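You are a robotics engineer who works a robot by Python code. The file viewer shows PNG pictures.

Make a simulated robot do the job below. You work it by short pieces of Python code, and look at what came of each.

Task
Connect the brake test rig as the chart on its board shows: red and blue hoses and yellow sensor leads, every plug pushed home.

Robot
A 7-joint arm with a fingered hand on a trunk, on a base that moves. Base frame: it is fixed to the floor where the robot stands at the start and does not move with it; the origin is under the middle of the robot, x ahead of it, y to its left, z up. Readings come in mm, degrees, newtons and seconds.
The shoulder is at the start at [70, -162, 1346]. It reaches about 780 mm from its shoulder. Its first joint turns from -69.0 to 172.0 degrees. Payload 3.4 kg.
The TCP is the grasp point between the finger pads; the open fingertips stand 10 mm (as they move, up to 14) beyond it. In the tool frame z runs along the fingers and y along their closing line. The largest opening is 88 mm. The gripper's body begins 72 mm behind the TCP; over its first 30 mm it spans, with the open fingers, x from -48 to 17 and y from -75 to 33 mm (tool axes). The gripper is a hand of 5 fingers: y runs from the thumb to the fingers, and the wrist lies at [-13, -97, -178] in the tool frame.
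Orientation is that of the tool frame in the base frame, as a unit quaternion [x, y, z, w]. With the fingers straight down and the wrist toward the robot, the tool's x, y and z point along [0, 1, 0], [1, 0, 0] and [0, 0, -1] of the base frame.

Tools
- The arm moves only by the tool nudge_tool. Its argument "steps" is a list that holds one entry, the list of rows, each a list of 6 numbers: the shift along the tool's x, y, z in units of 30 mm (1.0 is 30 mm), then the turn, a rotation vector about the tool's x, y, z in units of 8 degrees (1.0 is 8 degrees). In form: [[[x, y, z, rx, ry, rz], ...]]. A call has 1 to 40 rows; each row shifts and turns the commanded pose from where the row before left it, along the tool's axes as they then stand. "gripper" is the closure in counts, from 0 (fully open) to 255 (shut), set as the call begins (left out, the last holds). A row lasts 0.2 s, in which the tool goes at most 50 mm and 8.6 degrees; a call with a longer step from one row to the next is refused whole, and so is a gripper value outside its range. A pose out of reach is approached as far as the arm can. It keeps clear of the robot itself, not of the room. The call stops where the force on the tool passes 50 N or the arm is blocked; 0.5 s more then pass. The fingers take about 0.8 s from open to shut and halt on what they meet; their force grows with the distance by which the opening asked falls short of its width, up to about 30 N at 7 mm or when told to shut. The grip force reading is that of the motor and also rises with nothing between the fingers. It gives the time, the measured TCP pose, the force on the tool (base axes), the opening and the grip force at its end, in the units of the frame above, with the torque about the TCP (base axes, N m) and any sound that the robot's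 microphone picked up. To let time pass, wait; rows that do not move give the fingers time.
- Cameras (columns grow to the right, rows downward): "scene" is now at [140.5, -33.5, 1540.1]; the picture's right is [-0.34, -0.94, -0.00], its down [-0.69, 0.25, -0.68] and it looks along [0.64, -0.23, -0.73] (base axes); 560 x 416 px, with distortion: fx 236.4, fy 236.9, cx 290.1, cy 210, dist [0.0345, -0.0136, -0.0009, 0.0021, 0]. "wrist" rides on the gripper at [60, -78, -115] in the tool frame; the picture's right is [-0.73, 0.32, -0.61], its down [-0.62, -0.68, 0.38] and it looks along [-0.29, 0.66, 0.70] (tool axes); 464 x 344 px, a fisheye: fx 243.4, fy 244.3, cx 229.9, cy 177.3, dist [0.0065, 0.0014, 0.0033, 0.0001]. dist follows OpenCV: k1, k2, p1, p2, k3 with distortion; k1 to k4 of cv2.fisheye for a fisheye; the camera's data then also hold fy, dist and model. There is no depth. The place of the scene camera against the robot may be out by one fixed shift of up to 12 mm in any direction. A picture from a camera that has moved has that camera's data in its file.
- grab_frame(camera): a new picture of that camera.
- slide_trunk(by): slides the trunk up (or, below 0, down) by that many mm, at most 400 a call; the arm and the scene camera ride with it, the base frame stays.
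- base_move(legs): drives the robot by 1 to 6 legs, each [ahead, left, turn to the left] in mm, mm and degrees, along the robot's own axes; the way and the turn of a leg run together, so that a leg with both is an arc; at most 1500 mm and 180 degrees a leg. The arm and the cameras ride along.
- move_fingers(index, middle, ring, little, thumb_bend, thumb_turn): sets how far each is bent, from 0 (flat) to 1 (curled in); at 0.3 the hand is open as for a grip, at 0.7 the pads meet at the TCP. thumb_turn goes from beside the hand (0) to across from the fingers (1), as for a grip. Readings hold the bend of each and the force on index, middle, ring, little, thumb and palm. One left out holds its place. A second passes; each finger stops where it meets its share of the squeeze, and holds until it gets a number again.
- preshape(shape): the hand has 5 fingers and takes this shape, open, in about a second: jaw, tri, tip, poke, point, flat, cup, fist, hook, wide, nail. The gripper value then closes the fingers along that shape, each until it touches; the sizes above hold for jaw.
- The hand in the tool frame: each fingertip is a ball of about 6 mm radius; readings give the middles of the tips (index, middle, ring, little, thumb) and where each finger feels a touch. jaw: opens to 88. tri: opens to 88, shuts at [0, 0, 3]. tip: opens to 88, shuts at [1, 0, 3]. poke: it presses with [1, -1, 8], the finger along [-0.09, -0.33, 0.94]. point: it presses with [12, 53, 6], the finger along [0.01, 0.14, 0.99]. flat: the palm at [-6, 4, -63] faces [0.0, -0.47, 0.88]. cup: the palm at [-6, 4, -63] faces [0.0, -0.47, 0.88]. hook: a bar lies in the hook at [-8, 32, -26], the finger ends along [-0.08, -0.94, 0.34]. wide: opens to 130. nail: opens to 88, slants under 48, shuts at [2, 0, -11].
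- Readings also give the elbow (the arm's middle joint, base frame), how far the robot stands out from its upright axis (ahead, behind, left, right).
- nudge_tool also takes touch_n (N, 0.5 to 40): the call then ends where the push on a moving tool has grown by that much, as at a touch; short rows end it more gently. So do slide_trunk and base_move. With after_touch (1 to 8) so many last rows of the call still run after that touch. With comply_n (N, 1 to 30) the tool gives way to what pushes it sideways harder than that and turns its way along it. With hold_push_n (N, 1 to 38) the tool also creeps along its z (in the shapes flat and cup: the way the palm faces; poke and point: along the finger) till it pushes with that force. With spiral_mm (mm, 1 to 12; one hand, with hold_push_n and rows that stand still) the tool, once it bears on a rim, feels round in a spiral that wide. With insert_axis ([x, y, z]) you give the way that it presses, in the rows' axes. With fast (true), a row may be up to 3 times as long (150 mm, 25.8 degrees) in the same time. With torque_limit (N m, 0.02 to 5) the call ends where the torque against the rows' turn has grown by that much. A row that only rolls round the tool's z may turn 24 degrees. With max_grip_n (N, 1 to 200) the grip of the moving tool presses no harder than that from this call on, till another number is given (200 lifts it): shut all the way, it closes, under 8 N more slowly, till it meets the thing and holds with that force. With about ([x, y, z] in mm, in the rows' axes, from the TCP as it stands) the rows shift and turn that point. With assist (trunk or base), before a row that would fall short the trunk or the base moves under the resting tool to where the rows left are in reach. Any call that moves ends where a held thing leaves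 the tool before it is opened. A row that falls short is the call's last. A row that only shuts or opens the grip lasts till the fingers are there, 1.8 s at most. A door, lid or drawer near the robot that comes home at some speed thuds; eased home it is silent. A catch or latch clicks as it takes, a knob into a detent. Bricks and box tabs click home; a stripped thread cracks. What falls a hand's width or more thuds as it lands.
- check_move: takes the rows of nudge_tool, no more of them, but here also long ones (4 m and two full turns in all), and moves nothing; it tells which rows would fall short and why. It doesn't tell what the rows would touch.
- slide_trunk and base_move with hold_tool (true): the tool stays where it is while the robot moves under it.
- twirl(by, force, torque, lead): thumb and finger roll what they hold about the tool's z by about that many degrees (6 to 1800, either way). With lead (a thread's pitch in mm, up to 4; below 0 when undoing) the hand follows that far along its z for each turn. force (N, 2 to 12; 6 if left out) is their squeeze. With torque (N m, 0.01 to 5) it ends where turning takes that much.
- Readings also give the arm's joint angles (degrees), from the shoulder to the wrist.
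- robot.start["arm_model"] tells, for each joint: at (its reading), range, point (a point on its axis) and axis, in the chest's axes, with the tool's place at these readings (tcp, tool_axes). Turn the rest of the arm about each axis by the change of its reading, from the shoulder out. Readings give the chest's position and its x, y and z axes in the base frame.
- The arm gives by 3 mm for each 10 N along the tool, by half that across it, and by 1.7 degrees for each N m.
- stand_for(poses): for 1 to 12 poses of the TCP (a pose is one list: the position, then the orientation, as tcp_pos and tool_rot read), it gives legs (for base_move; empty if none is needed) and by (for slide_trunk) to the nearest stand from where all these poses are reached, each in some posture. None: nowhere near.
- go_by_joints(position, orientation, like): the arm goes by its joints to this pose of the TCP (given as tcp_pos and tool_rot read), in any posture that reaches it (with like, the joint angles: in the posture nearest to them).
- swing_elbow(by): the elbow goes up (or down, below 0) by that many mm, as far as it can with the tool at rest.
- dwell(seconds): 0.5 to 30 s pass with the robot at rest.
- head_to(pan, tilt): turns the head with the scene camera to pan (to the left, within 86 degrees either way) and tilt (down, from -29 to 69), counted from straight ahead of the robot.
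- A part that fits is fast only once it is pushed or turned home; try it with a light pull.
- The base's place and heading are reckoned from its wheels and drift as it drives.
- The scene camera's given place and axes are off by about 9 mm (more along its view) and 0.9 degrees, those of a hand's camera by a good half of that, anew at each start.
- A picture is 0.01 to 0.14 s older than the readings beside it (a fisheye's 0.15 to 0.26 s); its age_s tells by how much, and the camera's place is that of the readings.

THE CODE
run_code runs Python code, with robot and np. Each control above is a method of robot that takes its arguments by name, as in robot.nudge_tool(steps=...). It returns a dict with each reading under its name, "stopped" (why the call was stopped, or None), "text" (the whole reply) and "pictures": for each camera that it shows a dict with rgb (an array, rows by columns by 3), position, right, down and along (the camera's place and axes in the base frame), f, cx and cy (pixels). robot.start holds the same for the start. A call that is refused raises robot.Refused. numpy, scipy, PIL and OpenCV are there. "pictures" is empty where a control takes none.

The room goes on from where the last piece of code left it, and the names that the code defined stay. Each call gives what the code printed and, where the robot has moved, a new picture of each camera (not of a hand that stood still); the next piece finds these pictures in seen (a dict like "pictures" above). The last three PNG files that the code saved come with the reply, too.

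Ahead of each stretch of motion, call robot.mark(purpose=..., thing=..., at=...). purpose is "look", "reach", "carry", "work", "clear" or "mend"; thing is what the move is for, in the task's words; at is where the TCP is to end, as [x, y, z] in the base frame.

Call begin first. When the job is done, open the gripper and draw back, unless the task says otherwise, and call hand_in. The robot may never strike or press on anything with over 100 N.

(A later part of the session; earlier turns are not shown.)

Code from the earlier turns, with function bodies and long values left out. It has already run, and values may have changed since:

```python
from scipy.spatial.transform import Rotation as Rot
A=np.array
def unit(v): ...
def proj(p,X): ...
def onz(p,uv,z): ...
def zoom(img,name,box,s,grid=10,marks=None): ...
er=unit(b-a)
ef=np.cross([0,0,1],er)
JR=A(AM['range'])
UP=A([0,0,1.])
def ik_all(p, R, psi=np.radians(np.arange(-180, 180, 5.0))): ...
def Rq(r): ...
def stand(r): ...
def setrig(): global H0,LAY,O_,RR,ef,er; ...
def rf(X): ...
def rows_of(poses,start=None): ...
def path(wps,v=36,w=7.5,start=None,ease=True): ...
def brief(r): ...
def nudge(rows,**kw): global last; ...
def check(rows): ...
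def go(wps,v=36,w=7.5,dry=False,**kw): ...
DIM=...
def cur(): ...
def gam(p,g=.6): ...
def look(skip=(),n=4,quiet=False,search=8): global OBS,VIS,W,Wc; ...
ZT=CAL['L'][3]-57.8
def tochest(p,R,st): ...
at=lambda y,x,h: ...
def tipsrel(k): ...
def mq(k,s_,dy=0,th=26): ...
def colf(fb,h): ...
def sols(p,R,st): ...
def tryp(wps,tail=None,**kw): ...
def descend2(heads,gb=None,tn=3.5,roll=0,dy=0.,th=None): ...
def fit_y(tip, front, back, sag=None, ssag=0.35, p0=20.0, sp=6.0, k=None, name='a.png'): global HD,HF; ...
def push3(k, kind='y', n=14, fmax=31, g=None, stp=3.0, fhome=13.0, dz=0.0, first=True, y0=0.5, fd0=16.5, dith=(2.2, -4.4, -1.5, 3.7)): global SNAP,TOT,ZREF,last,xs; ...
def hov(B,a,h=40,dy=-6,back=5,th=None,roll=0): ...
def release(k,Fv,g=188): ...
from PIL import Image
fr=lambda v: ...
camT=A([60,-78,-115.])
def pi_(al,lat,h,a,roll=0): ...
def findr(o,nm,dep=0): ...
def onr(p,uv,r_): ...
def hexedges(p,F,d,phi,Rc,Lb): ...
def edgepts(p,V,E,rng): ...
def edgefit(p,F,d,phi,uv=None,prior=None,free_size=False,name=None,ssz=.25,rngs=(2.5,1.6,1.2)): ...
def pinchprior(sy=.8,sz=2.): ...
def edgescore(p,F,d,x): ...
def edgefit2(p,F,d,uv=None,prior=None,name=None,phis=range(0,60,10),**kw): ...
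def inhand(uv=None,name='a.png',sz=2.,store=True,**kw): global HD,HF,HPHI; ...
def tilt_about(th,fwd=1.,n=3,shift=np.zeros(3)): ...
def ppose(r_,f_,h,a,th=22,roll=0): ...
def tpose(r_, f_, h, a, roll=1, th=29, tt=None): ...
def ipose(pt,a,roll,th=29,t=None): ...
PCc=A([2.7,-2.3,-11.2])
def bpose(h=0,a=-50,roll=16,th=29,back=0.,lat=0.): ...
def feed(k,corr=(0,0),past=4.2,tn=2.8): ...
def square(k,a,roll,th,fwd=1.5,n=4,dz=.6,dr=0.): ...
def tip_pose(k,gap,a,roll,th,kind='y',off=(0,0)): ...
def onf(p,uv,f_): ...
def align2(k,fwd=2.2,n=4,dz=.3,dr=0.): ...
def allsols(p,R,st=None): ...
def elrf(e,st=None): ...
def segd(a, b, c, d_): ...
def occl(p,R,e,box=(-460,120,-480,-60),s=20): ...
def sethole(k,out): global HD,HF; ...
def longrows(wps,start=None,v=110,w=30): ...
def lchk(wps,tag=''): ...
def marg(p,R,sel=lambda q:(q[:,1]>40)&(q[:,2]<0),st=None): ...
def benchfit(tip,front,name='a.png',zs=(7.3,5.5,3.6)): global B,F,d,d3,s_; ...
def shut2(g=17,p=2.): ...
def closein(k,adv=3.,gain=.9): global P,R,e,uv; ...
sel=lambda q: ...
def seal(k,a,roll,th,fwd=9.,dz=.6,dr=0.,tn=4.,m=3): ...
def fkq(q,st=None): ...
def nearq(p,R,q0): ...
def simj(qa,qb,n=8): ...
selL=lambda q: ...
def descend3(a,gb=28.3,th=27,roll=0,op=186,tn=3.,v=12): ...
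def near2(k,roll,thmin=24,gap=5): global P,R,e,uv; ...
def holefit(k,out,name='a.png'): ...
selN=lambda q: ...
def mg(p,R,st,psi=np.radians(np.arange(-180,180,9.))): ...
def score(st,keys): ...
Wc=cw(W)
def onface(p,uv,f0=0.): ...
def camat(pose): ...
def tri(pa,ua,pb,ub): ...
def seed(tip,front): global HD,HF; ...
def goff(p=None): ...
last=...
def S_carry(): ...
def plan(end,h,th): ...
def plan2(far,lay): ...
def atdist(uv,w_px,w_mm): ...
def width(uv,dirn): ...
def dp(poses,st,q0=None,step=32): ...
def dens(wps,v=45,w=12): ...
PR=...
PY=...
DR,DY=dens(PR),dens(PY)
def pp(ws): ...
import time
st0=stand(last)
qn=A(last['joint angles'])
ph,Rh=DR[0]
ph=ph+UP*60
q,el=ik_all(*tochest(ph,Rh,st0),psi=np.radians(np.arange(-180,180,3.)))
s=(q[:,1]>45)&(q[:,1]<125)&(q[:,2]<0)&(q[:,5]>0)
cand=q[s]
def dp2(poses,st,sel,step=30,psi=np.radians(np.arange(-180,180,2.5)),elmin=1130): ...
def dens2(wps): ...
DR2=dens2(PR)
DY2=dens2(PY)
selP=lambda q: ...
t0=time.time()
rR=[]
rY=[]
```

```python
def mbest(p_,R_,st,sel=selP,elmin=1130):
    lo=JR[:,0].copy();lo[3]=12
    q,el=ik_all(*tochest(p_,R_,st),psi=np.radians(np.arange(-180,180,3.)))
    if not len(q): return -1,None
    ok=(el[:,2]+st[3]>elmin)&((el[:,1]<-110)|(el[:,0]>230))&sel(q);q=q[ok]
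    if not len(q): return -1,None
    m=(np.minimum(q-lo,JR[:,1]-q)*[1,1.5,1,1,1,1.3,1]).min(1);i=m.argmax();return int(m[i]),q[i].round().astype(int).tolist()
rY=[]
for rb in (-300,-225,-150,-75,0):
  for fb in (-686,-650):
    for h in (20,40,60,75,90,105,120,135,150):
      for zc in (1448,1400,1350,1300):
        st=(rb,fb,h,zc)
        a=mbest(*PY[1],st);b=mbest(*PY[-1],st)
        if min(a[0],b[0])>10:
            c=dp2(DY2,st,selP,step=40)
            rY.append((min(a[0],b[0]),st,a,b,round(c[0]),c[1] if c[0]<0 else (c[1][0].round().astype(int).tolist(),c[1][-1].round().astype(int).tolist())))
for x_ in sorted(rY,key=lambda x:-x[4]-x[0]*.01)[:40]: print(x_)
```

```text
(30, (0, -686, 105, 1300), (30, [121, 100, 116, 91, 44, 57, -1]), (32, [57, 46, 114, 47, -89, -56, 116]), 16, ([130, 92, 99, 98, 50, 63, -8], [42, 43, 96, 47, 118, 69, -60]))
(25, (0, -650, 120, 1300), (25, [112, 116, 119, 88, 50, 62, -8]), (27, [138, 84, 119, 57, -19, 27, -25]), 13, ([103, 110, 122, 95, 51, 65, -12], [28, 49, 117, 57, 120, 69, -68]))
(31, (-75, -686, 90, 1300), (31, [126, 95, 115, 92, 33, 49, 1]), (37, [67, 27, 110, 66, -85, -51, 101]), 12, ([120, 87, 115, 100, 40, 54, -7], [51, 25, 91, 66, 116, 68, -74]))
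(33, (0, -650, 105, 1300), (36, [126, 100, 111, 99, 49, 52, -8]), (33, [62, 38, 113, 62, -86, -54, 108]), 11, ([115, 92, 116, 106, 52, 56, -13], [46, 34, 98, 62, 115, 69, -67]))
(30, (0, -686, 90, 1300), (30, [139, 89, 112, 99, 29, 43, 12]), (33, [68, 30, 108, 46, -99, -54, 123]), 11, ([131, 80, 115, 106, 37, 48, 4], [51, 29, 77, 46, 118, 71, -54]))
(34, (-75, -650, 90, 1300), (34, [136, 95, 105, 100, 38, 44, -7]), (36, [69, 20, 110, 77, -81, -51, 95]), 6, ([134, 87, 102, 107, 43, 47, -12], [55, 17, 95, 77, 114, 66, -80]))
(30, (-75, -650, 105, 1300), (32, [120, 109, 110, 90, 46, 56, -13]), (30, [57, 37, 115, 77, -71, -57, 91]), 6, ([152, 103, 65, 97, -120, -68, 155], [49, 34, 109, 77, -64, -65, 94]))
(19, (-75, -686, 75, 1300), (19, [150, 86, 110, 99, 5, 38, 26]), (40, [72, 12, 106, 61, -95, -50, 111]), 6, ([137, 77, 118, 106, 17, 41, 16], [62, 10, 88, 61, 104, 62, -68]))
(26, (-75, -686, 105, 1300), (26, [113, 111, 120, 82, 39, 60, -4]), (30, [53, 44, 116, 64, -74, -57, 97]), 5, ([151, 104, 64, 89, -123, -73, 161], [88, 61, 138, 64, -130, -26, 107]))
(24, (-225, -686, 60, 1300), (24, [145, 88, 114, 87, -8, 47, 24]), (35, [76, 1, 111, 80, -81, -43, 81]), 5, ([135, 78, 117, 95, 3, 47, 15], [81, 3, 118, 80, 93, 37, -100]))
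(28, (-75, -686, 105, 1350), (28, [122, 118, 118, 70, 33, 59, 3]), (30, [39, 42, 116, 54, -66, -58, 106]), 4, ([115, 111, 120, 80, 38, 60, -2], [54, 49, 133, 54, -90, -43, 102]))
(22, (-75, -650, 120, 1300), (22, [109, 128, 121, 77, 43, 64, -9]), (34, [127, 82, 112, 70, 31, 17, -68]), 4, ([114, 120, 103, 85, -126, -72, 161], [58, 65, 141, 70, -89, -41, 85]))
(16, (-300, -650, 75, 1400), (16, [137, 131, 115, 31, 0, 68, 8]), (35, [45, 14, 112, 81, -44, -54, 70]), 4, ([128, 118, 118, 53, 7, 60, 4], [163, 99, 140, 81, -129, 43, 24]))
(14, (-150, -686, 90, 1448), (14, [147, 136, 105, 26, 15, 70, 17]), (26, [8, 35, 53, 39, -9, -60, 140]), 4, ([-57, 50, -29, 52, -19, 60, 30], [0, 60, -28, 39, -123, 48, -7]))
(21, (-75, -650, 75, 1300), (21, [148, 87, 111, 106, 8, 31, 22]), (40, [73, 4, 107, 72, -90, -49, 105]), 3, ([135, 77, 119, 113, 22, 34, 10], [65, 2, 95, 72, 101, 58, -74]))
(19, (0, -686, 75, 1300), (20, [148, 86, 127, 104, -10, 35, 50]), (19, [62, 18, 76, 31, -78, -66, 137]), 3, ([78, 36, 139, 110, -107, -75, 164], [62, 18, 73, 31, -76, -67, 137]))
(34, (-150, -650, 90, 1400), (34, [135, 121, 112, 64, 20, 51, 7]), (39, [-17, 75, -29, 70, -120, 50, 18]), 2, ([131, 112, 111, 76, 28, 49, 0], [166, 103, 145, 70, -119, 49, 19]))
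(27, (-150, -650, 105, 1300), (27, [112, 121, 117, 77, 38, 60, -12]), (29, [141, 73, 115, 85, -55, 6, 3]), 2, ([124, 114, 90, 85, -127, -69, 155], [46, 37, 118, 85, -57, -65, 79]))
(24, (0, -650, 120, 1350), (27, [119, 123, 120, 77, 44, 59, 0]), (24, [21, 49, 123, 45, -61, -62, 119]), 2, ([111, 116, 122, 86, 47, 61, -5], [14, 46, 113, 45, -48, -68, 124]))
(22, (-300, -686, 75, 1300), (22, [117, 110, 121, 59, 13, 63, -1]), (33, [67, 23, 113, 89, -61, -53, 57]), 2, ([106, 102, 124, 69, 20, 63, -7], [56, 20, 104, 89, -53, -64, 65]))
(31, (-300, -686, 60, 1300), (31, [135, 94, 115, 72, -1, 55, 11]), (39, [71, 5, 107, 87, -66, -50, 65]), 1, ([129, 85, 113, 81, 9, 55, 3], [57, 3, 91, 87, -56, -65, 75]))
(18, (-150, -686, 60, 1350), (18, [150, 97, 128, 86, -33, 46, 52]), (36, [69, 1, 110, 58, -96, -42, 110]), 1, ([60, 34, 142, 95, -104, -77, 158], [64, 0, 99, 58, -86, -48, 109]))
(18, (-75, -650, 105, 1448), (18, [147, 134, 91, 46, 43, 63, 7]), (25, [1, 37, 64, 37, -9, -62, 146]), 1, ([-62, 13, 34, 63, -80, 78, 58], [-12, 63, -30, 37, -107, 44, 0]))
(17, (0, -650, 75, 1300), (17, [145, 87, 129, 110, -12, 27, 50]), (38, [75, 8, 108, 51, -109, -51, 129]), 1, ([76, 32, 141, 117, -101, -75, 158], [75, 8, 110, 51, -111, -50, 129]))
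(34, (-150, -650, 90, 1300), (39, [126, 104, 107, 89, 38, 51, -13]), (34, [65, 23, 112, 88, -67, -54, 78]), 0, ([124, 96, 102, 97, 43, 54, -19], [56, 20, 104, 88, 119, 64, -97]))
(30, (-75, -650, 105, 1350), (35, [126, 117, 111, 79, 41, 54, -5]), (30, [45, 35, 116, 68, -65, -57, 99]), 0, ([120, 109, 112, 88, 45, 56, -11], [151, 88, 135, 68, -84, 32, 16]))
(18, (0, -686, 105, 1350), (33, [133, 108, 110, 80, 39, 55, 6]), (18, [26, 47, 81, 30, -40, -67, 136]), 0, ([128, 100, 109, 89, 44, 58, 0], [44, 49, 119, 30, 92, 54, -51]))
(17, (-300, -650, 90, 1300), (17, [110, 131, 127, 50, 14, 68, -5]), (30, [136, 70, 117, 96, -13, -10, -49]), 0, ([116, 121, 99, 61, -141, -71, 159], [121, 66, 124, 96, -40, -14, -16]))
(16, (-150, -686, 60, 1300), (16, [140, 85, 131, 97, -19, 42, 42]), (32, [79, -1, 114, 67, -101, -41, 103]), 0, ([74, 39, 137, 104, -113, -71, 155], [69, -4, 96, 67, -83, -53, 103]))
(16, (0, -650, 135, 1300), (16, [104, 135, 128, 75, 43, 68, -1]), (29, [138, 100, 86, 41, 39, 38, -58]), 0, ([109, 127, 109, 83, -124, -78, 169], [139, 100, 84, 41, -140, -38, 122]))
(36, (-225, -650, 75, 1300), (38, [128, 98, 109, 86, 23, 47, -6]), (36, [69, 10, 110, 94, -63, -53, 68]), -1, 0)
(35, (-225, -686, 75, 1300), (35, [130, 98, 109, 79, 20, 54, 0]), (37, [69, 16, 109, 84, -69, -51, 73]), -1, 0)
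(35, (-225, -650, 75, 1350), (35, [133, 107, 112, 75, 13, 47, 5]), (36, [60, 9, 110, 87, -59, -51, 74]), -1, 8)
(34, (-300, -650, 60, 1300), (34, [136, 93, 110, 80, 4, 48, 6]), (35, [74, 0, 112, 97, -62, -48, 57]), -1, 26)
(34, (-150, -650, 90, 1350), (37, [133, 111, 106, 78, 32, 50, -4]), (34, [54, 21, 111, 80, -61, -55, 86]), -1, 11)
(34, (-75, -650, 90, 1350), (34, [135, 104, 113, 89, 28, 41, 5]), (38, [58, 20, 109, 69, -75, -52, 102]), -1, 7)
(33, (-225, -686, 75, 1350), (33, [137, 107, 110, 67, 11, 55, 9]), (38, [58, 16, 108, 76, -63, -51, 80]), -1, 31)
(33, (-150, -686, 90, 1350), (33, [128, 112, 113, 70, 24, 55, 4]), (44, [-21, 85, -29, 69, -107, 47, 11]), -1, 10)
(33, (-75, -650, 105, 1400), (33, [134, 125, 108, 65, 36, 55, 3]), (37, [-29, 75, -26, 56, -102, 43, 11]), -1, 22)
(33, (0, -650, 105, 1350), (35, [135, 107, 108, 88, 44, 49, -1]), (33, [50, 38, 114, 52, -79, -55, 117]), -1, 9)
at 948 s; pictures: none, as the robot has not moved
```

```python
def simq(qs,st,n=6):
    for qa,qb in zip(qs,qs[1:]):
        for t in np.linspace(0,1,n+1):
            q=A(qa)+(A(qb)-A(qa))*t;p_,R_,e_,w_=fkq(q,st);Rr=RR.T@R_
            print(q.round().astype(int),'tcp',rf(p_).round(),'hd %.0f pit %.0f roll %.0f'%(np.degrees(np.arctan2(-Rr[0,0],Rr[1,0])),np.degrees(np.arcsin(Rr[2,0])),-np.degrees(np.arcsin(Rr[2,1]))),'cam',rf(p_+R_@camT).round(),'el',rf(e_).round())
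for zc in (1290,1310,1330):
    st=st0[:3]+(zc,)
    print(zc);
    for nm,P_ in (('R',PR),('Y',PY)):
        for w_ in P_: print(nm,rf(w_[0]).round(),mbest(*w_,st))
st=st0[:3]+(1310,)
qa=mbest(*PR[0],st)[1];print('swing');simq([qn,qa],st0,10)
```

```text
1290
R [  72. -359.  919.] (35, [134, 81, 106, 87, 3, 42, -18])
R [  81. -363.  882.] (17, [152, 89, 90, 78, 4, 45, -22])
R [  88. -351.  919.] (33, [129, 80, 113, 91, -18, 32, -4])
R [  89. -277.  990.] (31, [113, 60, 115, 113, 20, -6, -60])
R [  55. -175. 1060.] (26, [122, 51, 99, 117, -35, -32, -37])
R [  27.  -87. 1074.] (44, [125, 49, 97, 100, -72, -28, -14])
R [  27.  -53. 1075.] (49, [104, 50, 98, 85, -92, -42, 16])
R [  27.  -19. 1083.] (48, [100, 50, 98, 82, -83, -43, 19])
Y [  18. -350.  919.] (33, [132, 80, 114, 84, 5, 54, 6])
Y [  24. -355.  876.] (-1, None)
Y [  13. -347.  920.] (29, [134, 77, 117, 92, -12, 44, 12])
Y [ -77. -308.  955.] (14, [145, 65, 130, 129, 77, -44, -106])
Y [-221. -256.  965.] (0, [64, -22, 115, 143, -42, -55, 41])
Y [-334. -147.  950.] (19, [89, -9, 127, 122, -45, -36, 21])
Y [-358.  -56.  931.] (30, [79, -3, 115, 97, -66, -44, 56])
Y [-358.  -16.  931.] (37, [76, 2, 110, 86, -72, -46, 66])
1310
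R [  72. -359.  919.] (30, [139, 85, 104, 83, -3, 42, -12])
R [  81. -363.  882.] (26, [125, 93, 121, 74, -2, 45, -17])
R [  88. -351.  919.] (31, [131, 83, 115, 88, -25, 34, 3])
R [  89. -277.  990.] (33, [128, 66, 112, 110, 63, -15, -108])
R [  55. -175. 1060.] (27, [115, 53, 104, 116, -32, -34, -36])
R [  27.  -87. 1074.] (45, [120, 51, 101, 99, -67, -29, -16])
R [  27.  -53. 1075.] (45, [97, 50, 101, 84, -87, -44, 16])
R [  27.  -19. 1083.] (45, [90, 50, 101, 81, -76, -46, 19])
Y [  18. -350.  919.] (29, [133, 84, 117, 81, 0, 54, 11])
Y [  24. -355.  876.] (20, [150, 93, 106, 72, -8, 55, 17])
Y [  13. -347.  920.] (27, [135, 81, 120, 89, -17, 45, 17])
Y [ -77. -308.  955.] (17, [150, 72, 129, 126, 75, -50, -107])
Y [-221. -256.  965.] (4, [68, -19, 123, 140, -36, -49, 35])
Y [-334. -147.  950.] (18, [86, -9, 128, 119, -42, -36, 22])
Y [-358.  -56.  931.] (31, [76, -2, 115, 94, -64, -43, 58])
Y [-358.  -16.  931.] (37, [71, 2, 108, 83, -69, -47, 68])
1330
R [  72. -359.  919.] (14, [112, 88, 133, 80, -4, 43, -10])
R [  81. -363.  882.] (28, [132, 97, 118, 69, -8, 46, -12])
R [  88. -351.  919.] (27, [131, 87, 119, 84, -31, 36, 8])
R [  89. -277.  990.] (35, [135, 71, 111, 108, 67, -21, -114])
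R [  55. -175. 1060.] (29, [108, 54, 110, 114, -30, -35, -35])
R [  27.  -87. 1074.] (43, [125, 54, 104, 98, -61, -23, -25])
R [  27.  -53. 1075.] (42, [86, 49, 105, 83, -80, -48, 17])
R [  27.  -19. 1083.] (42, [83, 49, 105, 80, -72, -47, 20])
Y [  18. -350.  919.] (19, [126, 88, 127, 77, -4, 54, 15])
Y [  24. -355.  876.] (23, [147, 98, 113, 67, -13, 56, 21])
Y [  13. -347.  920.] (22, [134, 85, 124, 85, -23, 46, 22])
Y [ -77. -308.  955.] (20, [53, 1, 120, 123, -73, -59, 91])
Y [-221. -256.  965.] (7, [70, -17, 128, 137, -31, -44, 30])
Y [-334. -147.  950.] (18, [81, -10, 127, 116, -41, -37, 26])
Y [-358.  -56.  931.] (30, [73, -2, 116, 92, -63, -41, 59])
Y [-358.  -16.  931.] (38, [69, 3, 109, 80, -68, -46, 70])
swing
[ 157  115  124   69   68  -70 -160] tcp [  71. -322.  930.] hd -34 pit 19 roll -22 cam [  -7. -229. 1020.] el [ -82. -314. 1304.]
[ 155  112  122   70   61  -58 -145] tcp [  83. -282.  928.] hd -38 pit 30 roll -9 cam [   7. -219. 1043.] el [ -78. -308. 1318.]
[ 153  109  120   72   54  -47 -130] tcp [  86. -250.  930.] hd -46 pit 36 roll 3 cam [  22. -214. 1063.] el [ -76. -301. 1332.]
[ 151  106  118   73   47  -36 -115] tcp [  83. -227.  933.] hd -56 pit 36 roll 15 cam [  38. -212. 1077.] el [ -75. -295. 1347.]
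[ 150  103  116   74   39  -25 -101] tcp [  76. -215.  937.] hd -65 pit 31 roll 25 cam [  53. -212. 1086.] el [ -75. -288. 1362.]
[148 100 114  76  32 -14 -86] tcp [  68. -216.  942.] hd -72 pit 23 roll 31 cam [  68. -216. 1093.] el [ -76. -282. 1376.]
[146  97 112  77  25  -3 -71] tcp [  61. -229.  950.] hd -79 pit 16 roll 32 cam [  81. -224. 1100.] el [ -79. -276. 1390.]
[144  94 110  79  18   9 -56] tcp [  58. -253.  963.] hd -86 pit 10 roll 28 cam [  92. -237. 1109.] el [ -83. -270. 1405.]
[143  91 108  80  11  20 -42] tcp [  61. -285.  983.] hd -93 pit 8 roll 20 cam [ 102. -254. 1125.] el [ -88. -264. 1418.]
[141  88 106  82   4  31 -27] tcp [  68. -322. 1015.] hd -101 pit 12 roll 10 cam [ 110. -273. 1151.] el [ -95. -258. 1432.]
[139  85 104  83  -3  42 -12] tcp [  78. -360. 1059.] hd -108 pit 21 roll 0 cam [ 116. -291. 1188.] el [-102. -253. 1444.]
at 948 s; pictures: none, as the robot has not moved
```

```python
st=st0[:3]+(1315,)
qs=[[134,85,112,82,-3,43,-12],mbest(*PR[4],st)[1],mbest(*PR[5],st)[1]]
q,el=ik_all(*tochest(*PR[2],st),psi=np.radians(np.arange(-180,180,2.)));s=(q[:,2]>60)&(q[:,5]>0)&(q[:,0]>60);print(q[s].round())
q,el=ik_all(*tochest(*PR[4],st),psi=np.radians(np.arange(-180,180,4.)));s=(q[:,2]>60)&(q[:,5]<0)&(q[:,0]>60);print(q[s].round())
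simq([mbest(*PR[2],st)[1],[115,54,106,116,-32,-34,-36]],st,10)
```

```text
[[ 90.  79. 147.  87.  -4.  32. -12.]
 [ 94.  80. 145.  87.  -8.  32. -10.]
 [ 99.  81. 142.  87. -12.  32.  -7.]
 [104.  82. 138.  87. -15.  32.  -4.]
 [110.  83. 133.  87. -19.  33.  -1.]
 [118.  83. 127.  87. -22.  33.   1.]
 [128.  84. 119.  87. -26.  34.   3.]
 [140.  85. 108.  87. -29.  35.   6.]
 [154.  85.  96.  87. -32.  35.   8.]
 [168.  85.  84.  87. -35.  36.  10.]]
[[ 113.   53.  106.  116.  -32.  -34.  -36.]
 [ 118.   54.  104.  116.  -29.  -32.  -41.]
 [ 123.   54.  103.  116.  -25.  -31.  -48.]
 [ 129.   55.  101.  116.  -21.  -29.  -54.]
 [ 134.   56.   99.  116.  -17.  -28.  -61.]
 [ 140.   56.   97.  116.  -12.  -27.  -69.]
 [ 145.   56.   95.  116.   -6.  -27.  -77.]
 [ 151.   57.   92.  116.   -1.  -27.  -85.]
 [ 157.   57.   90.  116.    4.  -27.  -93.]
 [ 162.   57.   88.  116.   10.  -27. -101.]
 [ 168.   56.   86.  116.   15.  -28. -108.]
 [  62.   39.  113.  116.  -43.  -62.   11.]
 [  66.   41.  113.  116.  -43.  -60.    7.]
 [  70.   42.  113.  116.  -43.  -57.    4.]
 [  73.   43.  113.  116.  -43.  -55.    1.]
 [  77.   44.  113.  116.  -43.  -52.   -2.]
 [  82.   46.  112.  116.  -42.  -50.   -6.]
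 [  86.   47.  112.  116.  -42.  -47.   -9.]
 [  90.   48.  111.  116.  -41.  -45.  -13.]
 [  94.   49.  110.  116.  -40.  -43.  -17.]
 [  99.   50.  110.  116.  -38.  -40.  -21.]
 [ 104.   51.  108.  116.  -36.  -38.  -26.]
 [ 108.   52.  107.  116.  -34.  -36.  -30.]]
[140  85 108  87 -29  35   6] tcp [  90. -358.  920.] hd -95 pit 26 roll -1 cam [ 100. -278. 1049.] el [-104. -252. 1309.]
[138  82 108  90 -29  28   2] tcp [ 100. -339.  931.] hd -90 pit 26 roll 2 cam [ 102. -266. 1063.] el [-113. -246. 1321.]
[135  79 108  93 -30  21  -2] tcp [ 107. -320.  943.] hd -84 pit 25 roll 5 cam [ 101. -253. 1078.] el [-124. -241. 1332.]
[132  76 107  96 -30  14  -7] tcp [ 111. -300.  956.] hd -77 pit 26 roll 7 cam [  98. -240. 1094.] el [-136. -236. 1342.]
[130  73 107  99 -30   7 -11] tcp [ 112. -281.  969.] hd -70 pit 26 roll 9 cam [  91. -227. 1109.] el [-149. -231. 1351.]
[128  70 107 102 -30   0 -15] tcp [ 110. -262.  984.] hd -63 pit 27 roll 10 cam [  81. -215. 1125.] el [-163. -226. 1359.]
[125  66 107 104 -31  -6 -19] tcp [ 104. -243.  998.] hd -55 pit 28 roll 10 cam [  69. -203. 1140.] el [-178. -222. 1365.]
[122  63 107 107 -31 -13 -23] tcp [  95. -226. 1012.] hd -47 pit 29 roll 11 cam [  54. -193. 1154.] el [-194. -219. 1370.]
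[120  60 106 110 -31 -20 -28] tcp [  84. -209. 1026.] hd -39 pit 29 roll 10 cam [  36. -185. 1168.] el [-211. -216. 1373.]
[118  57 106 113 -32 -27 -32] tcp [  69. -195. 1039.] hd -30 pit 30 roll 10 cam [  16. -178. 1180.] el [-228. -213. 1375.]
[115  54 106 116 -32 -34 -36] tcp [  52. -182. 1052.] hd -21 pit 31 roll 9 cam [  -6. -174. 1191.] el [-246. -212. 1375.]
at 948 s; pictures: none, as the robot has not moved
```

```python
ph,Rh=PR[0];ph=ph+UP*12
robot.mark(purpose='reach',thing='red hose plug for BOMBA S',at=ph.tolist())
P,R=A(last['tcp_pos']),Rq(last)
go([(P+UP*40,R)])
zc=stand(last)[3];dzc=zc-1318
qt=nearq(ph+UP*dzc,Rh,A([132,86,112,82,-3,43,-12]));print(qt.round(),dzc)
simq([last['joint angles'],qt],stand(last),5)
last=robot.go_by_joints(position=(ph+UP*dzc).tolist(),orientation=Rot.from_matrix(Rh).as_quat().tolist(),like=qt.tolist());brief(last);print(last['joint angles'],stand(last))
```

```text
t 949.4 tcp [  69.2 -323.4  969.7] F [ 0.3 -0.1 -0.4] w 32.7 ff [0.0, 0.1, 0.1, 0.0, 0.0, 0.1] tips [1.5, 22.0, -8.6] [1.2, -23.0, -12.0] q [152, 106, 123, 82, 71, -68, -154] el [ -79. -291. 1347.] zc 1449.5 | None ["joints allow a turn about the tool's z of: [90.0, -70.0]"]
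[128.  84. 113.  84.   1.  42. -15.] 131.5
[ 152  106  123   82   71  -68 -154] tcp [  70. -323.  972.] hd -34 pit 19 roll -22 cam [  -8. -230. 1063.] el [ -78. -291. 1348.]
[ 147  101  121   82   57  -46 -126] tcp [  85. -262.  965.] hd -48 pit 34 roll 2 cam [  25. -220. 1097.] el [ -77. -283. 1371.]
[142  97 119  83  43 -24 -98] tcp [  78. -233.  965.] hd -67 pit 29 roll 23 cam [  56. -221. 1115.] el [ -80. -275. 1392.]
[138  92 117  83  29  -2 -71] tcp [  64. -243.  973.] hd -81 pit 16 roll 30 cam [  82. -233. 1123.] el [ -86. -266. 1412.]
[133  88 115  84  15  20 -43] tcp [  60. -292.  999.] hd -95 pit 9 roll 19 cam [ 100. -259. 1141.] el [ -96. -257. 1430.]
[128  84 113  84   1  42 -15] tcp [  72. -359. 1063.] hd -108 pit 20 roll 0 cam [ 112. -290. 1191.] el [-110. -248. 1446.]
t 952.2 tcp [  70.2 -358.8 1063.1] F [-0.8  0.  -0.7] w 32.7 ff [0.1, 0.0, 0.1, 0.0, 0.2, 0.0] tips [1.5, 22.0, -8.6] [1.2, -23.0, -12.0] q [123, 84, 117, 84, 3, 42, -17] el [-114. -250. 1444.] zc 1452.6 | None []
[123.0, 83.5, 117.4, 84.0, 3.4, 42.3, -16.6] (np.float64(-297.2428642253012), np.float64(-687.761954276065), np.float64(56.86324469187036), np.float64(1452.6))
at 952 s; pictures: scene, wrist
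```

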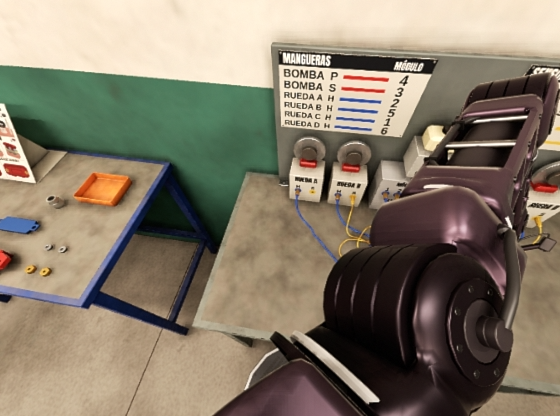

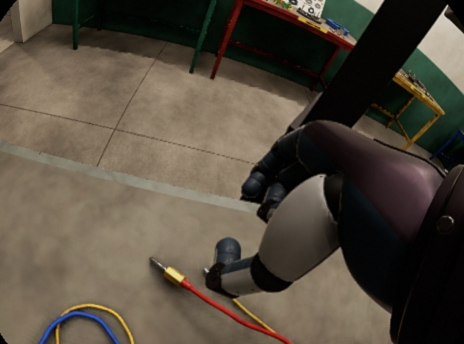

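```python
look(quiet=True);Wa=Wc
zoom(gam(Wa,.8),(135,235,235,315),9,'a.png') if False else None
last=robot.slide_trunk(by=-133);brief(last)
look(quiet=True);Wb=Wc
Image.fromarray(gam(Wa,.8)['rgb'][235:315,135:235]).resize((900,720),Image.BICUBIC).save('a.png')
Image.fromarray(gam(Wb,.8)['rgb']).resize((1392,1032),Image.BICUBIC).save('b.png')
```

```text
t 954.7 tcp [  71.8 -358.2  929.8] F [0.7 0.5 0.3] w 32.7 ff [0.0, 0.0, 0.1, 0.0, 0.0, 0.1] tips [1.5, 22.0, -8.6] [1.2, -23.0, -12.0] q [128, 83, 113, 84, 3, 42, -16] el [-112. -248. 1315.] zc 1317.4 | None []
at 955 s; pictures: scene, wrist, a.png, b.png
```

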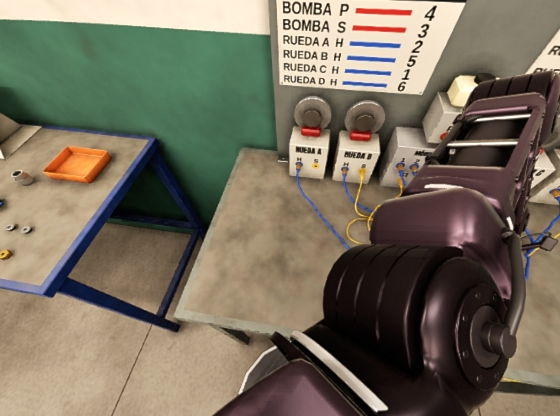

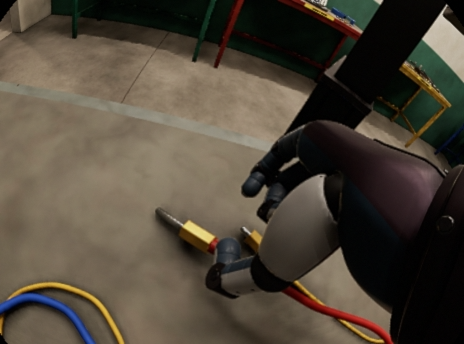

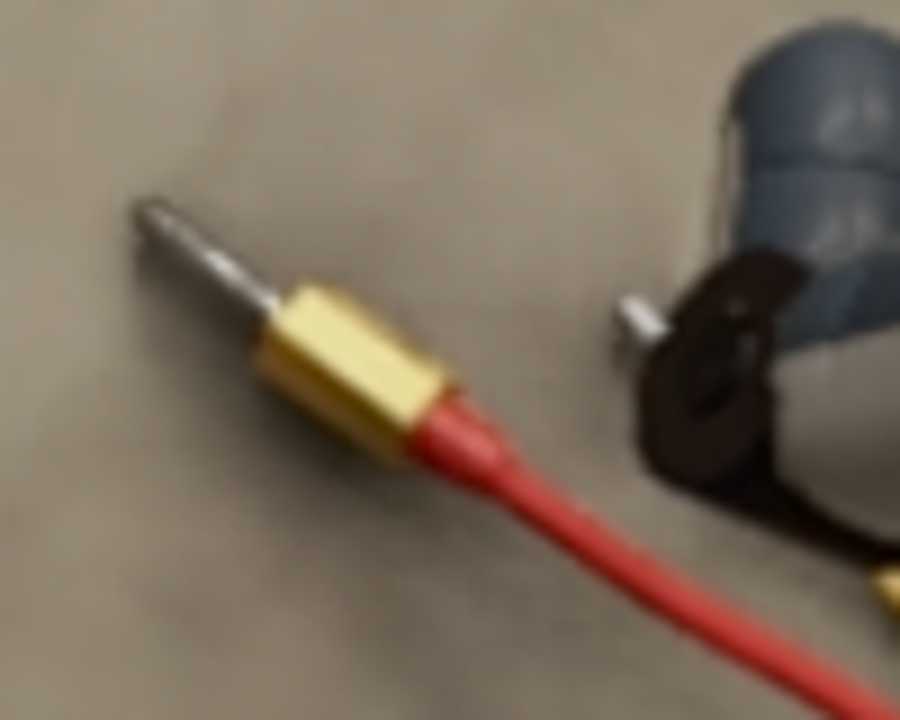

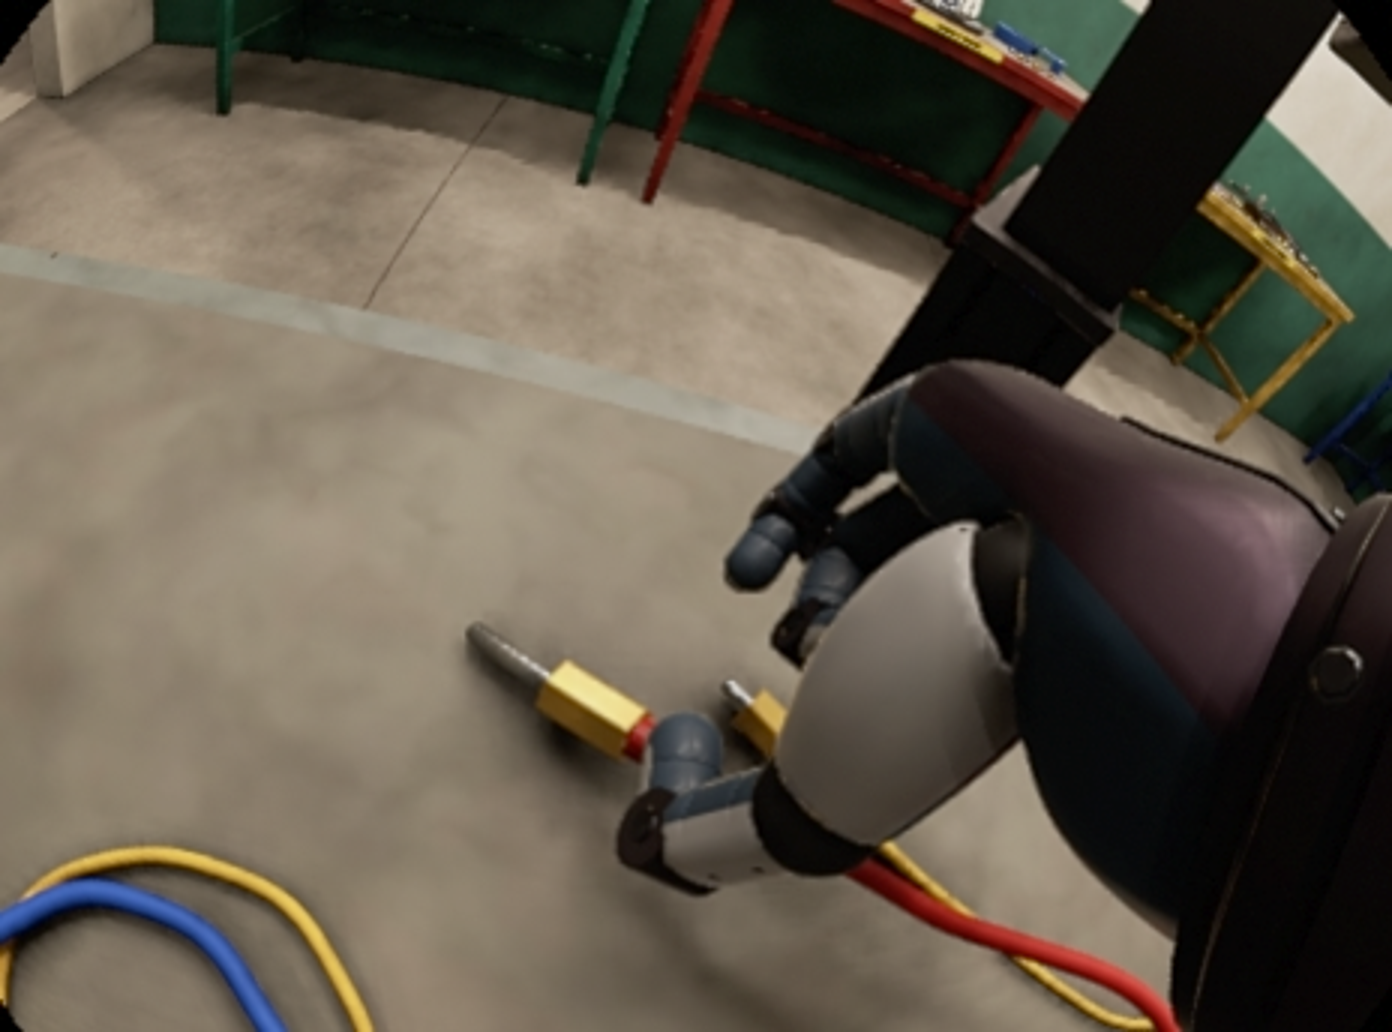

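```python
for ua,ub in (((151.2,258.4),(157.9,210.2)),((165.9,269.5),(183.9,228.3)),((181.7,281.2),(212.9,245.3))): print(tri(Wa,ua,Wb,ub))
for z in (3.6,6,9,12,15):
    print(z,[rf(onz(Wb,A(u),ZT+z)).round(1) for u in ((157.9,210.2),(183.9,228.3),(212.9,245.3))])
print(DIM)
zoom(gam(Wb,.8)['rgb'],'a.png',(145,195,265,275),9);
```

```text
(array([ 115.7, -380.5,    1.7]), np.float64(0.7226949434613689))
(array([  94.1, -369.1,    3.2]), np.float64(1.3104716431728645))
(array([  74.2, -353.5,   18.7]), np.float64(2.2078497396203525))
3.6 [array([ 116. , -379.4,  884.4]), array([  93.5, -368.7,  884.4]), array([  69.5, -359. ,  884.4])]
6 [array([ 115.9, -378.2,  886.8]), array([  93.8, -367.6,  886.8]), array([  70.1, -358. ,  886.8])]
9 [array([ 115.9, -376.6,  889.8]), array([  94.1, -366.2,  889.8]), array([  70.9, -356.8,  889.8])]
12 [array([ 115.8, -375. ,  892.8]), array([  94.4, -364.8,  892.8]), array([  71.6, -355.6,  892.8])]
15 [array([ 115.7, -373.4,  895.8]), array([  94.7, -363.4,  895.8]), array([  72.3, -354.4,  895.8])]
{'y': {'rb': 6.2, 'Lb': 23.0, 'r2': 5.2, 'L2': 5.0, 'L3': 13.0, 'rc': 2.2, 'Lp': 9.5, 'rp': 2.3}, 'h': {'rb': 7.4, 'Lb': 23.0, 'r2': 5.8, 'L2': 5.0, 'L3': 14.0, 'rc': 3.5, 'Lp': 30.2, 'rp': 3.2}}
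at 955 s; pictures: a.png
```

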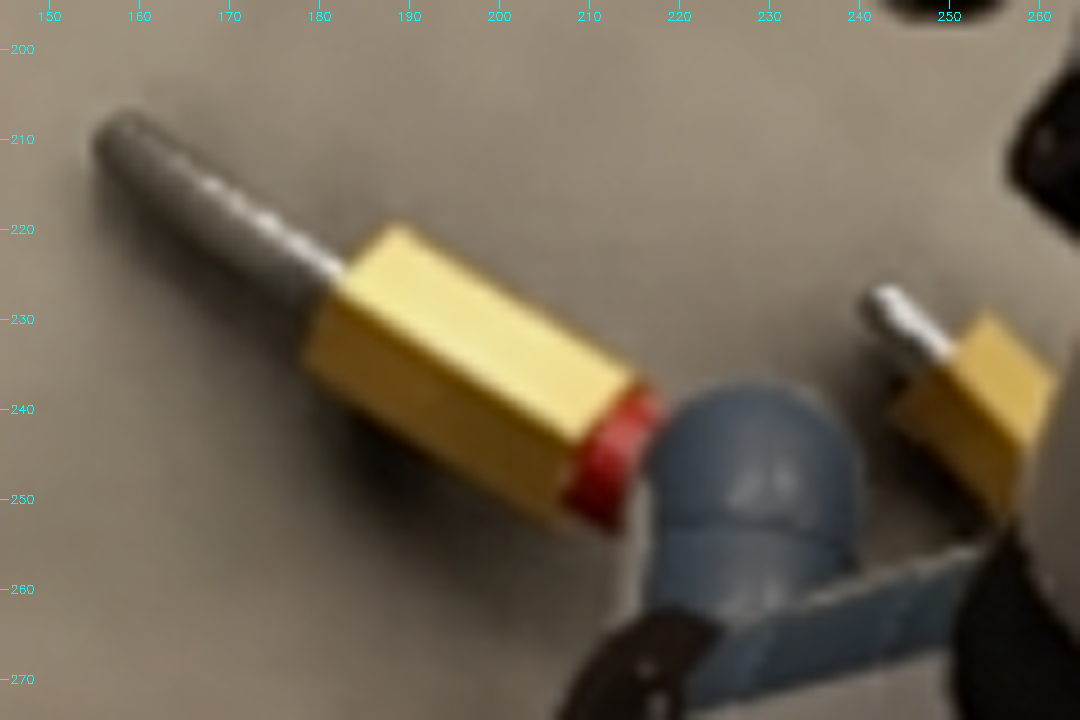

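```python
tipuv=A([157.3,210.]);outs=[]
for zf in (7.4,9,11,13):
    T=onz(Wc,tipuv,ZT+3.4);F_=onz(Wc,A([184.,228.3]),ZT+zf)
    for sh in (0,-1.5):
        o=edgefit2(Wc,F_+unit(T-F_)*sh,unit(T-F_),tipuv,prior=lambda F,d:[((F+d*30)[2]-ZT-3.3)/.6],phis=range(0,60,15));sc=edgescore(Wc,o[0],o[1],o[2]);outs.append((sc,o))
        print(zf,sh,round(sc),rf(o[0])-[0,0,ZT],'pitch %.1f hd %.1f'%(np.degrees(np.arcsin(o[1][2])),np.degrees(np.arctan2(-(o[1]@er),o[1]@ef))),o[2][5:],o[3][:5])
o=max(outs,key=lambda a:a[0])[1];Image.fromarray(o[5]).save('a.png')
F,d3=o[:2];d=unit(d3*[1,1,0]);s_=np.cross(d,UP);B=F-d3*28.5;print(rf(B)-[0,0,ZT])
zoom(gam(Wa,.8)['rgb'],'b.png',(135,235,235,315),9,marks=[proj(Wa,F+d3*t) for t in (30,0,-23,-28.5,-42)]);
```

```text
7.4 0 503 [  93.8 -365.6   10.4] pitch -12.8 hd -120.2 [56.   7.8 23.4 27. ] [0.4 0.5 1.1 0.7 1.3]
7.4 -1.5 503 [  93.7 -365.6   10.4] pitch -12.8 hd -120.1 [-3.7  7.8 23.4 27. ] [0.4 0.5 1.1 0.7 1.3]
9 0 503 [  93.8 -365.6   10.4] pitch -12.8 hd -120.1 [-3.9  7.8 23.4 27. ] [0.5 0.5 1.  0.7 1.3]
9 -1.5 503 [  93.8 -365.6   10.4] pitch -12.8 hd -120.1 [-3.9  7.8 23.4 27. ] [0.5 0.5 1.  0.7 1.3]
11 0 503 [  93.8 -365.6   10.4] pitch -12.8 hd -120.1 [-4.   7.8 23.4 27. ] [0.6 0.5 1.  0.7 1.3]
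11 -1.5 503 [  93.8 -365.6   10.4] pitch -12.8 hd -120.1 [-3.9  7.8 23.4 27. ] [0.6 0.5 1.  0.7 1.3]
13 0 503 [  93.8 -365.6   10.4] pitch -12.8 hd -120.1 [-3.8  7.8 23.4 27. ] [0.6 0.5 1.  0.7 1.3]
13 -1.5 503 [  93.8 -365.6   10.4] pitch -12.8 hd -120.1 [-3.7  7.8 23.4 27. ] [0.6 0.5 1.  0.7 1.3]
[  69.7 -351.6   16.7]
at 955 s; pictures: a.png, b.png
```

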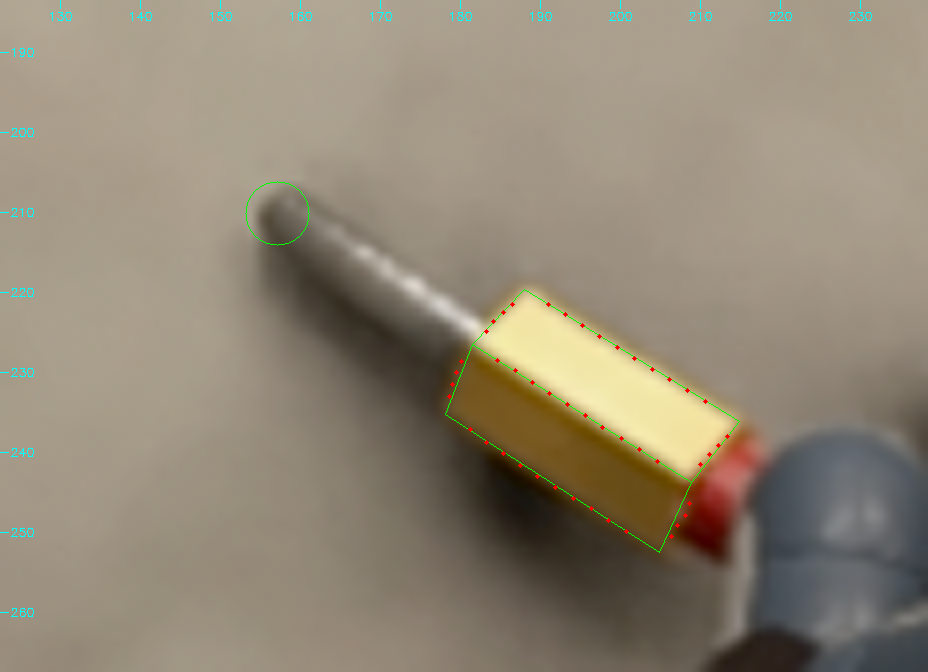

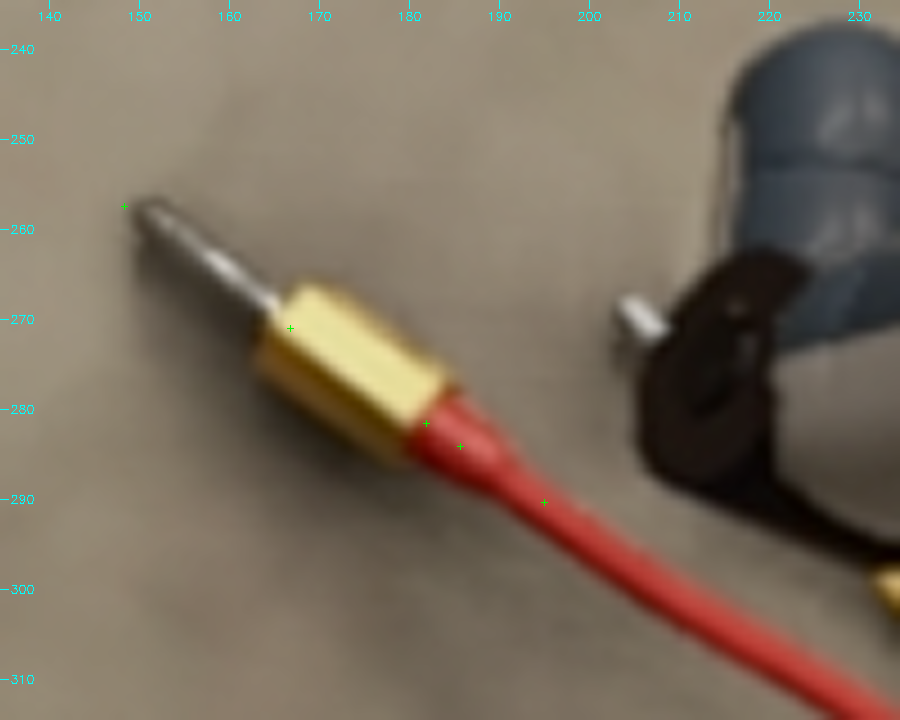

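```python
F0,d30=F.copy(),d3.copy()
g1=bpose(16,-118,0,13);g2=bpose(4,-118,0,13)
robot.mark(purpose='reach',thing='red hose plug for BOMBA S',at=bpose(0.5,-118,0,13)[0].tolist())
rows=rows_of(path([g1,g2],v=9,w=3.5));print(len(rows),check(rows)[:200])
nudge(rows,gripper=184,touch_n=3)
look(quiet=True);Wd=Wc
zoom(gam(Wc,.8)['rgb'],'a.png',(160,150,280,250),8,marks=[proj(Wc,F+d3*t) for t in (30,0,-23,-28.5)]);print(proj(Wc,F-d3*23))
```

```text
6 every row is in reach
fingertips at the last pose, as now bent (base frame): [[519.0, -198.0, 900.0], [546.0, -208.0, 927.0], [560.0, -200.0, 930.0], [568.0, -194.0, 933.0], [549.0, -232.0, 902.0]]
t 956.8 tcp [  69.7 -353.7  890.1] F [ 0.4  0.4 -0.1] w 24.8 ff [0.1, 0.0, 0.1, 0.1, 0.0, 0.0] tips [2.3, 17.5, -11.3] [1.5, -19.0, -10.3] q [131, 94, 114, 69, 7, 54, -16] el [ -79. -275. 1279.] zc 1317.5 | None ["joints allow a turn about the tool's z of: [180.0, -130.0]"]
[227.4 214.5]
at 957 s; pictures: scene, wrist, a.png
```

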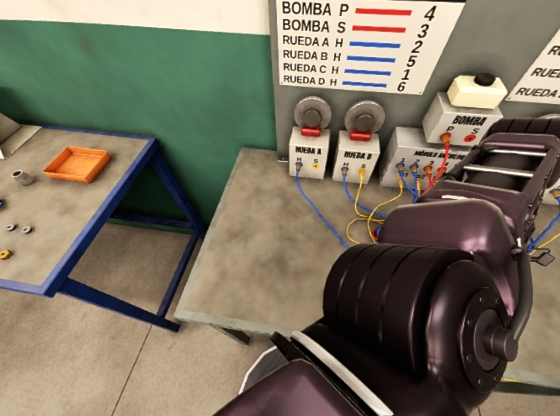

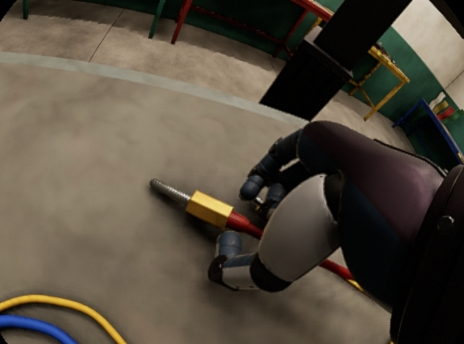

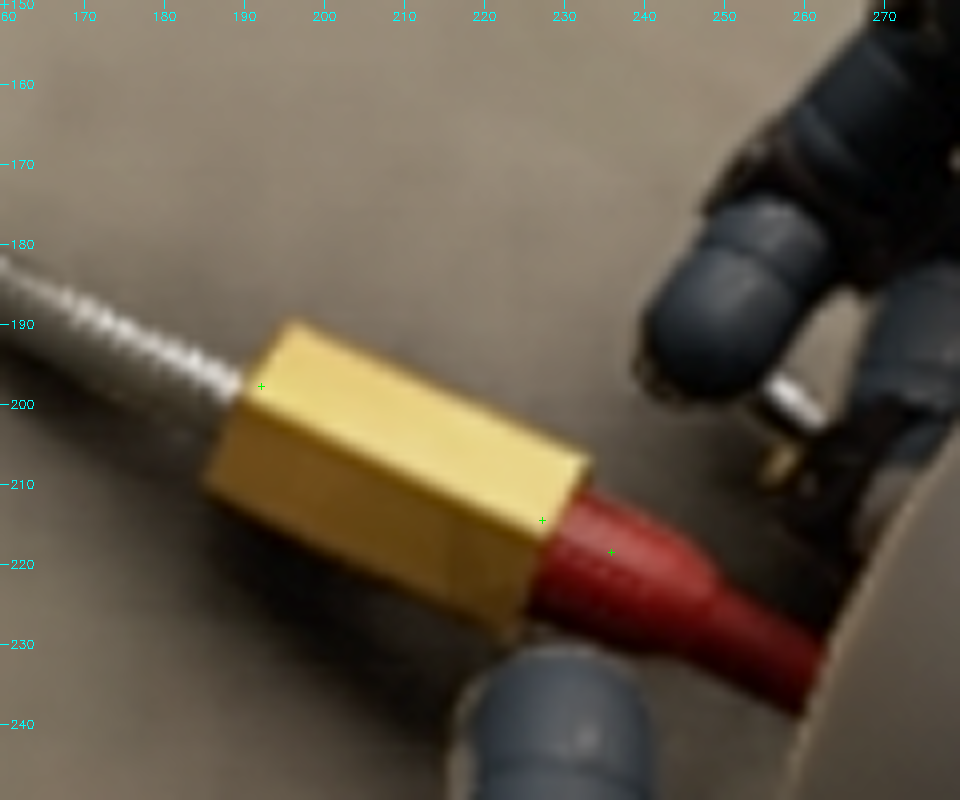

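```python
zoom(gam(Wc,.8)['rgb'],'b.png',(140,165,200,215),14)
tipuv=A([153.,184.]);outs=[]
for dz in (-2,0,2):
    F_=onz(Wc,A([191.5,200.5]),F0[2]+dz);T=onz(Wc,tipuv,ZT+3.6+dz)
    o=edgefit2(Wc,F_,unit(T-F_),tipuv,prior=lambda F,d:[((F+d*30)[2]-ZT-3.3)/2.],phis=range(0,60,15));sc=edgescore(Wc,o[0],o[1],o[2]);outs.append((sc,o))
    print(dz,round(sc),rf(o[0])-[0,0,ZT],'pitch %.1f hd %.1f'%(np.degrees(np.arcsin(o[1][2])),np.degrees(np.arctan2(-(o[1]@er),o[1]@ef))),o[2][5:],o[3][:5])
o=max(outs,key=lambda a:a[0])[1];Image.fromarray(o[5]).save('a.png')
F,d3=o[:2];d=unit(d3*[1,1,0]);s_=np.cross(d,UP);B=F-d3*28.5;print(rf(B)-[0,0,ZT]);P,R=cur();print('B in tool',R.T@(B-P),'PCc',PCc,R.T@d3,proj(Wc,F-d3*23))
for t in (0,-23): print(tri(Wb,proj(Wb,F0+d30*t),Wd,proj(Wd,F+d3*t)))
```

```text
-2 645 [  94.5 -362.2   11.8] pitch -17.2 hd -121.1 [-0.9  7.5 23.3 27. ] [0.3 0.8 1.2 0.9 1.4]
0 646 [  94.5 -362.2   11.9] pitch -17.2 hd -121.1 [-0.9  7.5 23.3 27. ] [0.3 0.8 1.2 0.9 1.4]
2 645 [  94.5 -362.2   11.8] pitch -17.2 hd -121.1 [59.   7.5 23.3 27. ] [0.3 0.8 1.2 0.9 1.4]
[  71.2 -348.1   20.3]
B in tool [  1.4  -5.3 -11.3] PCc [  2.7  -2.3 -11.2] [0.9 0.1 0.5] [228.1 217.7]
(array([  93.1, -366.1,    6.9]), np.float64(2.24537439109135))
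(array([  74.3, -353.2,   15.9]), np.float64(1.931548301265672))
at 957 s; pictures: b.png, a.png
```

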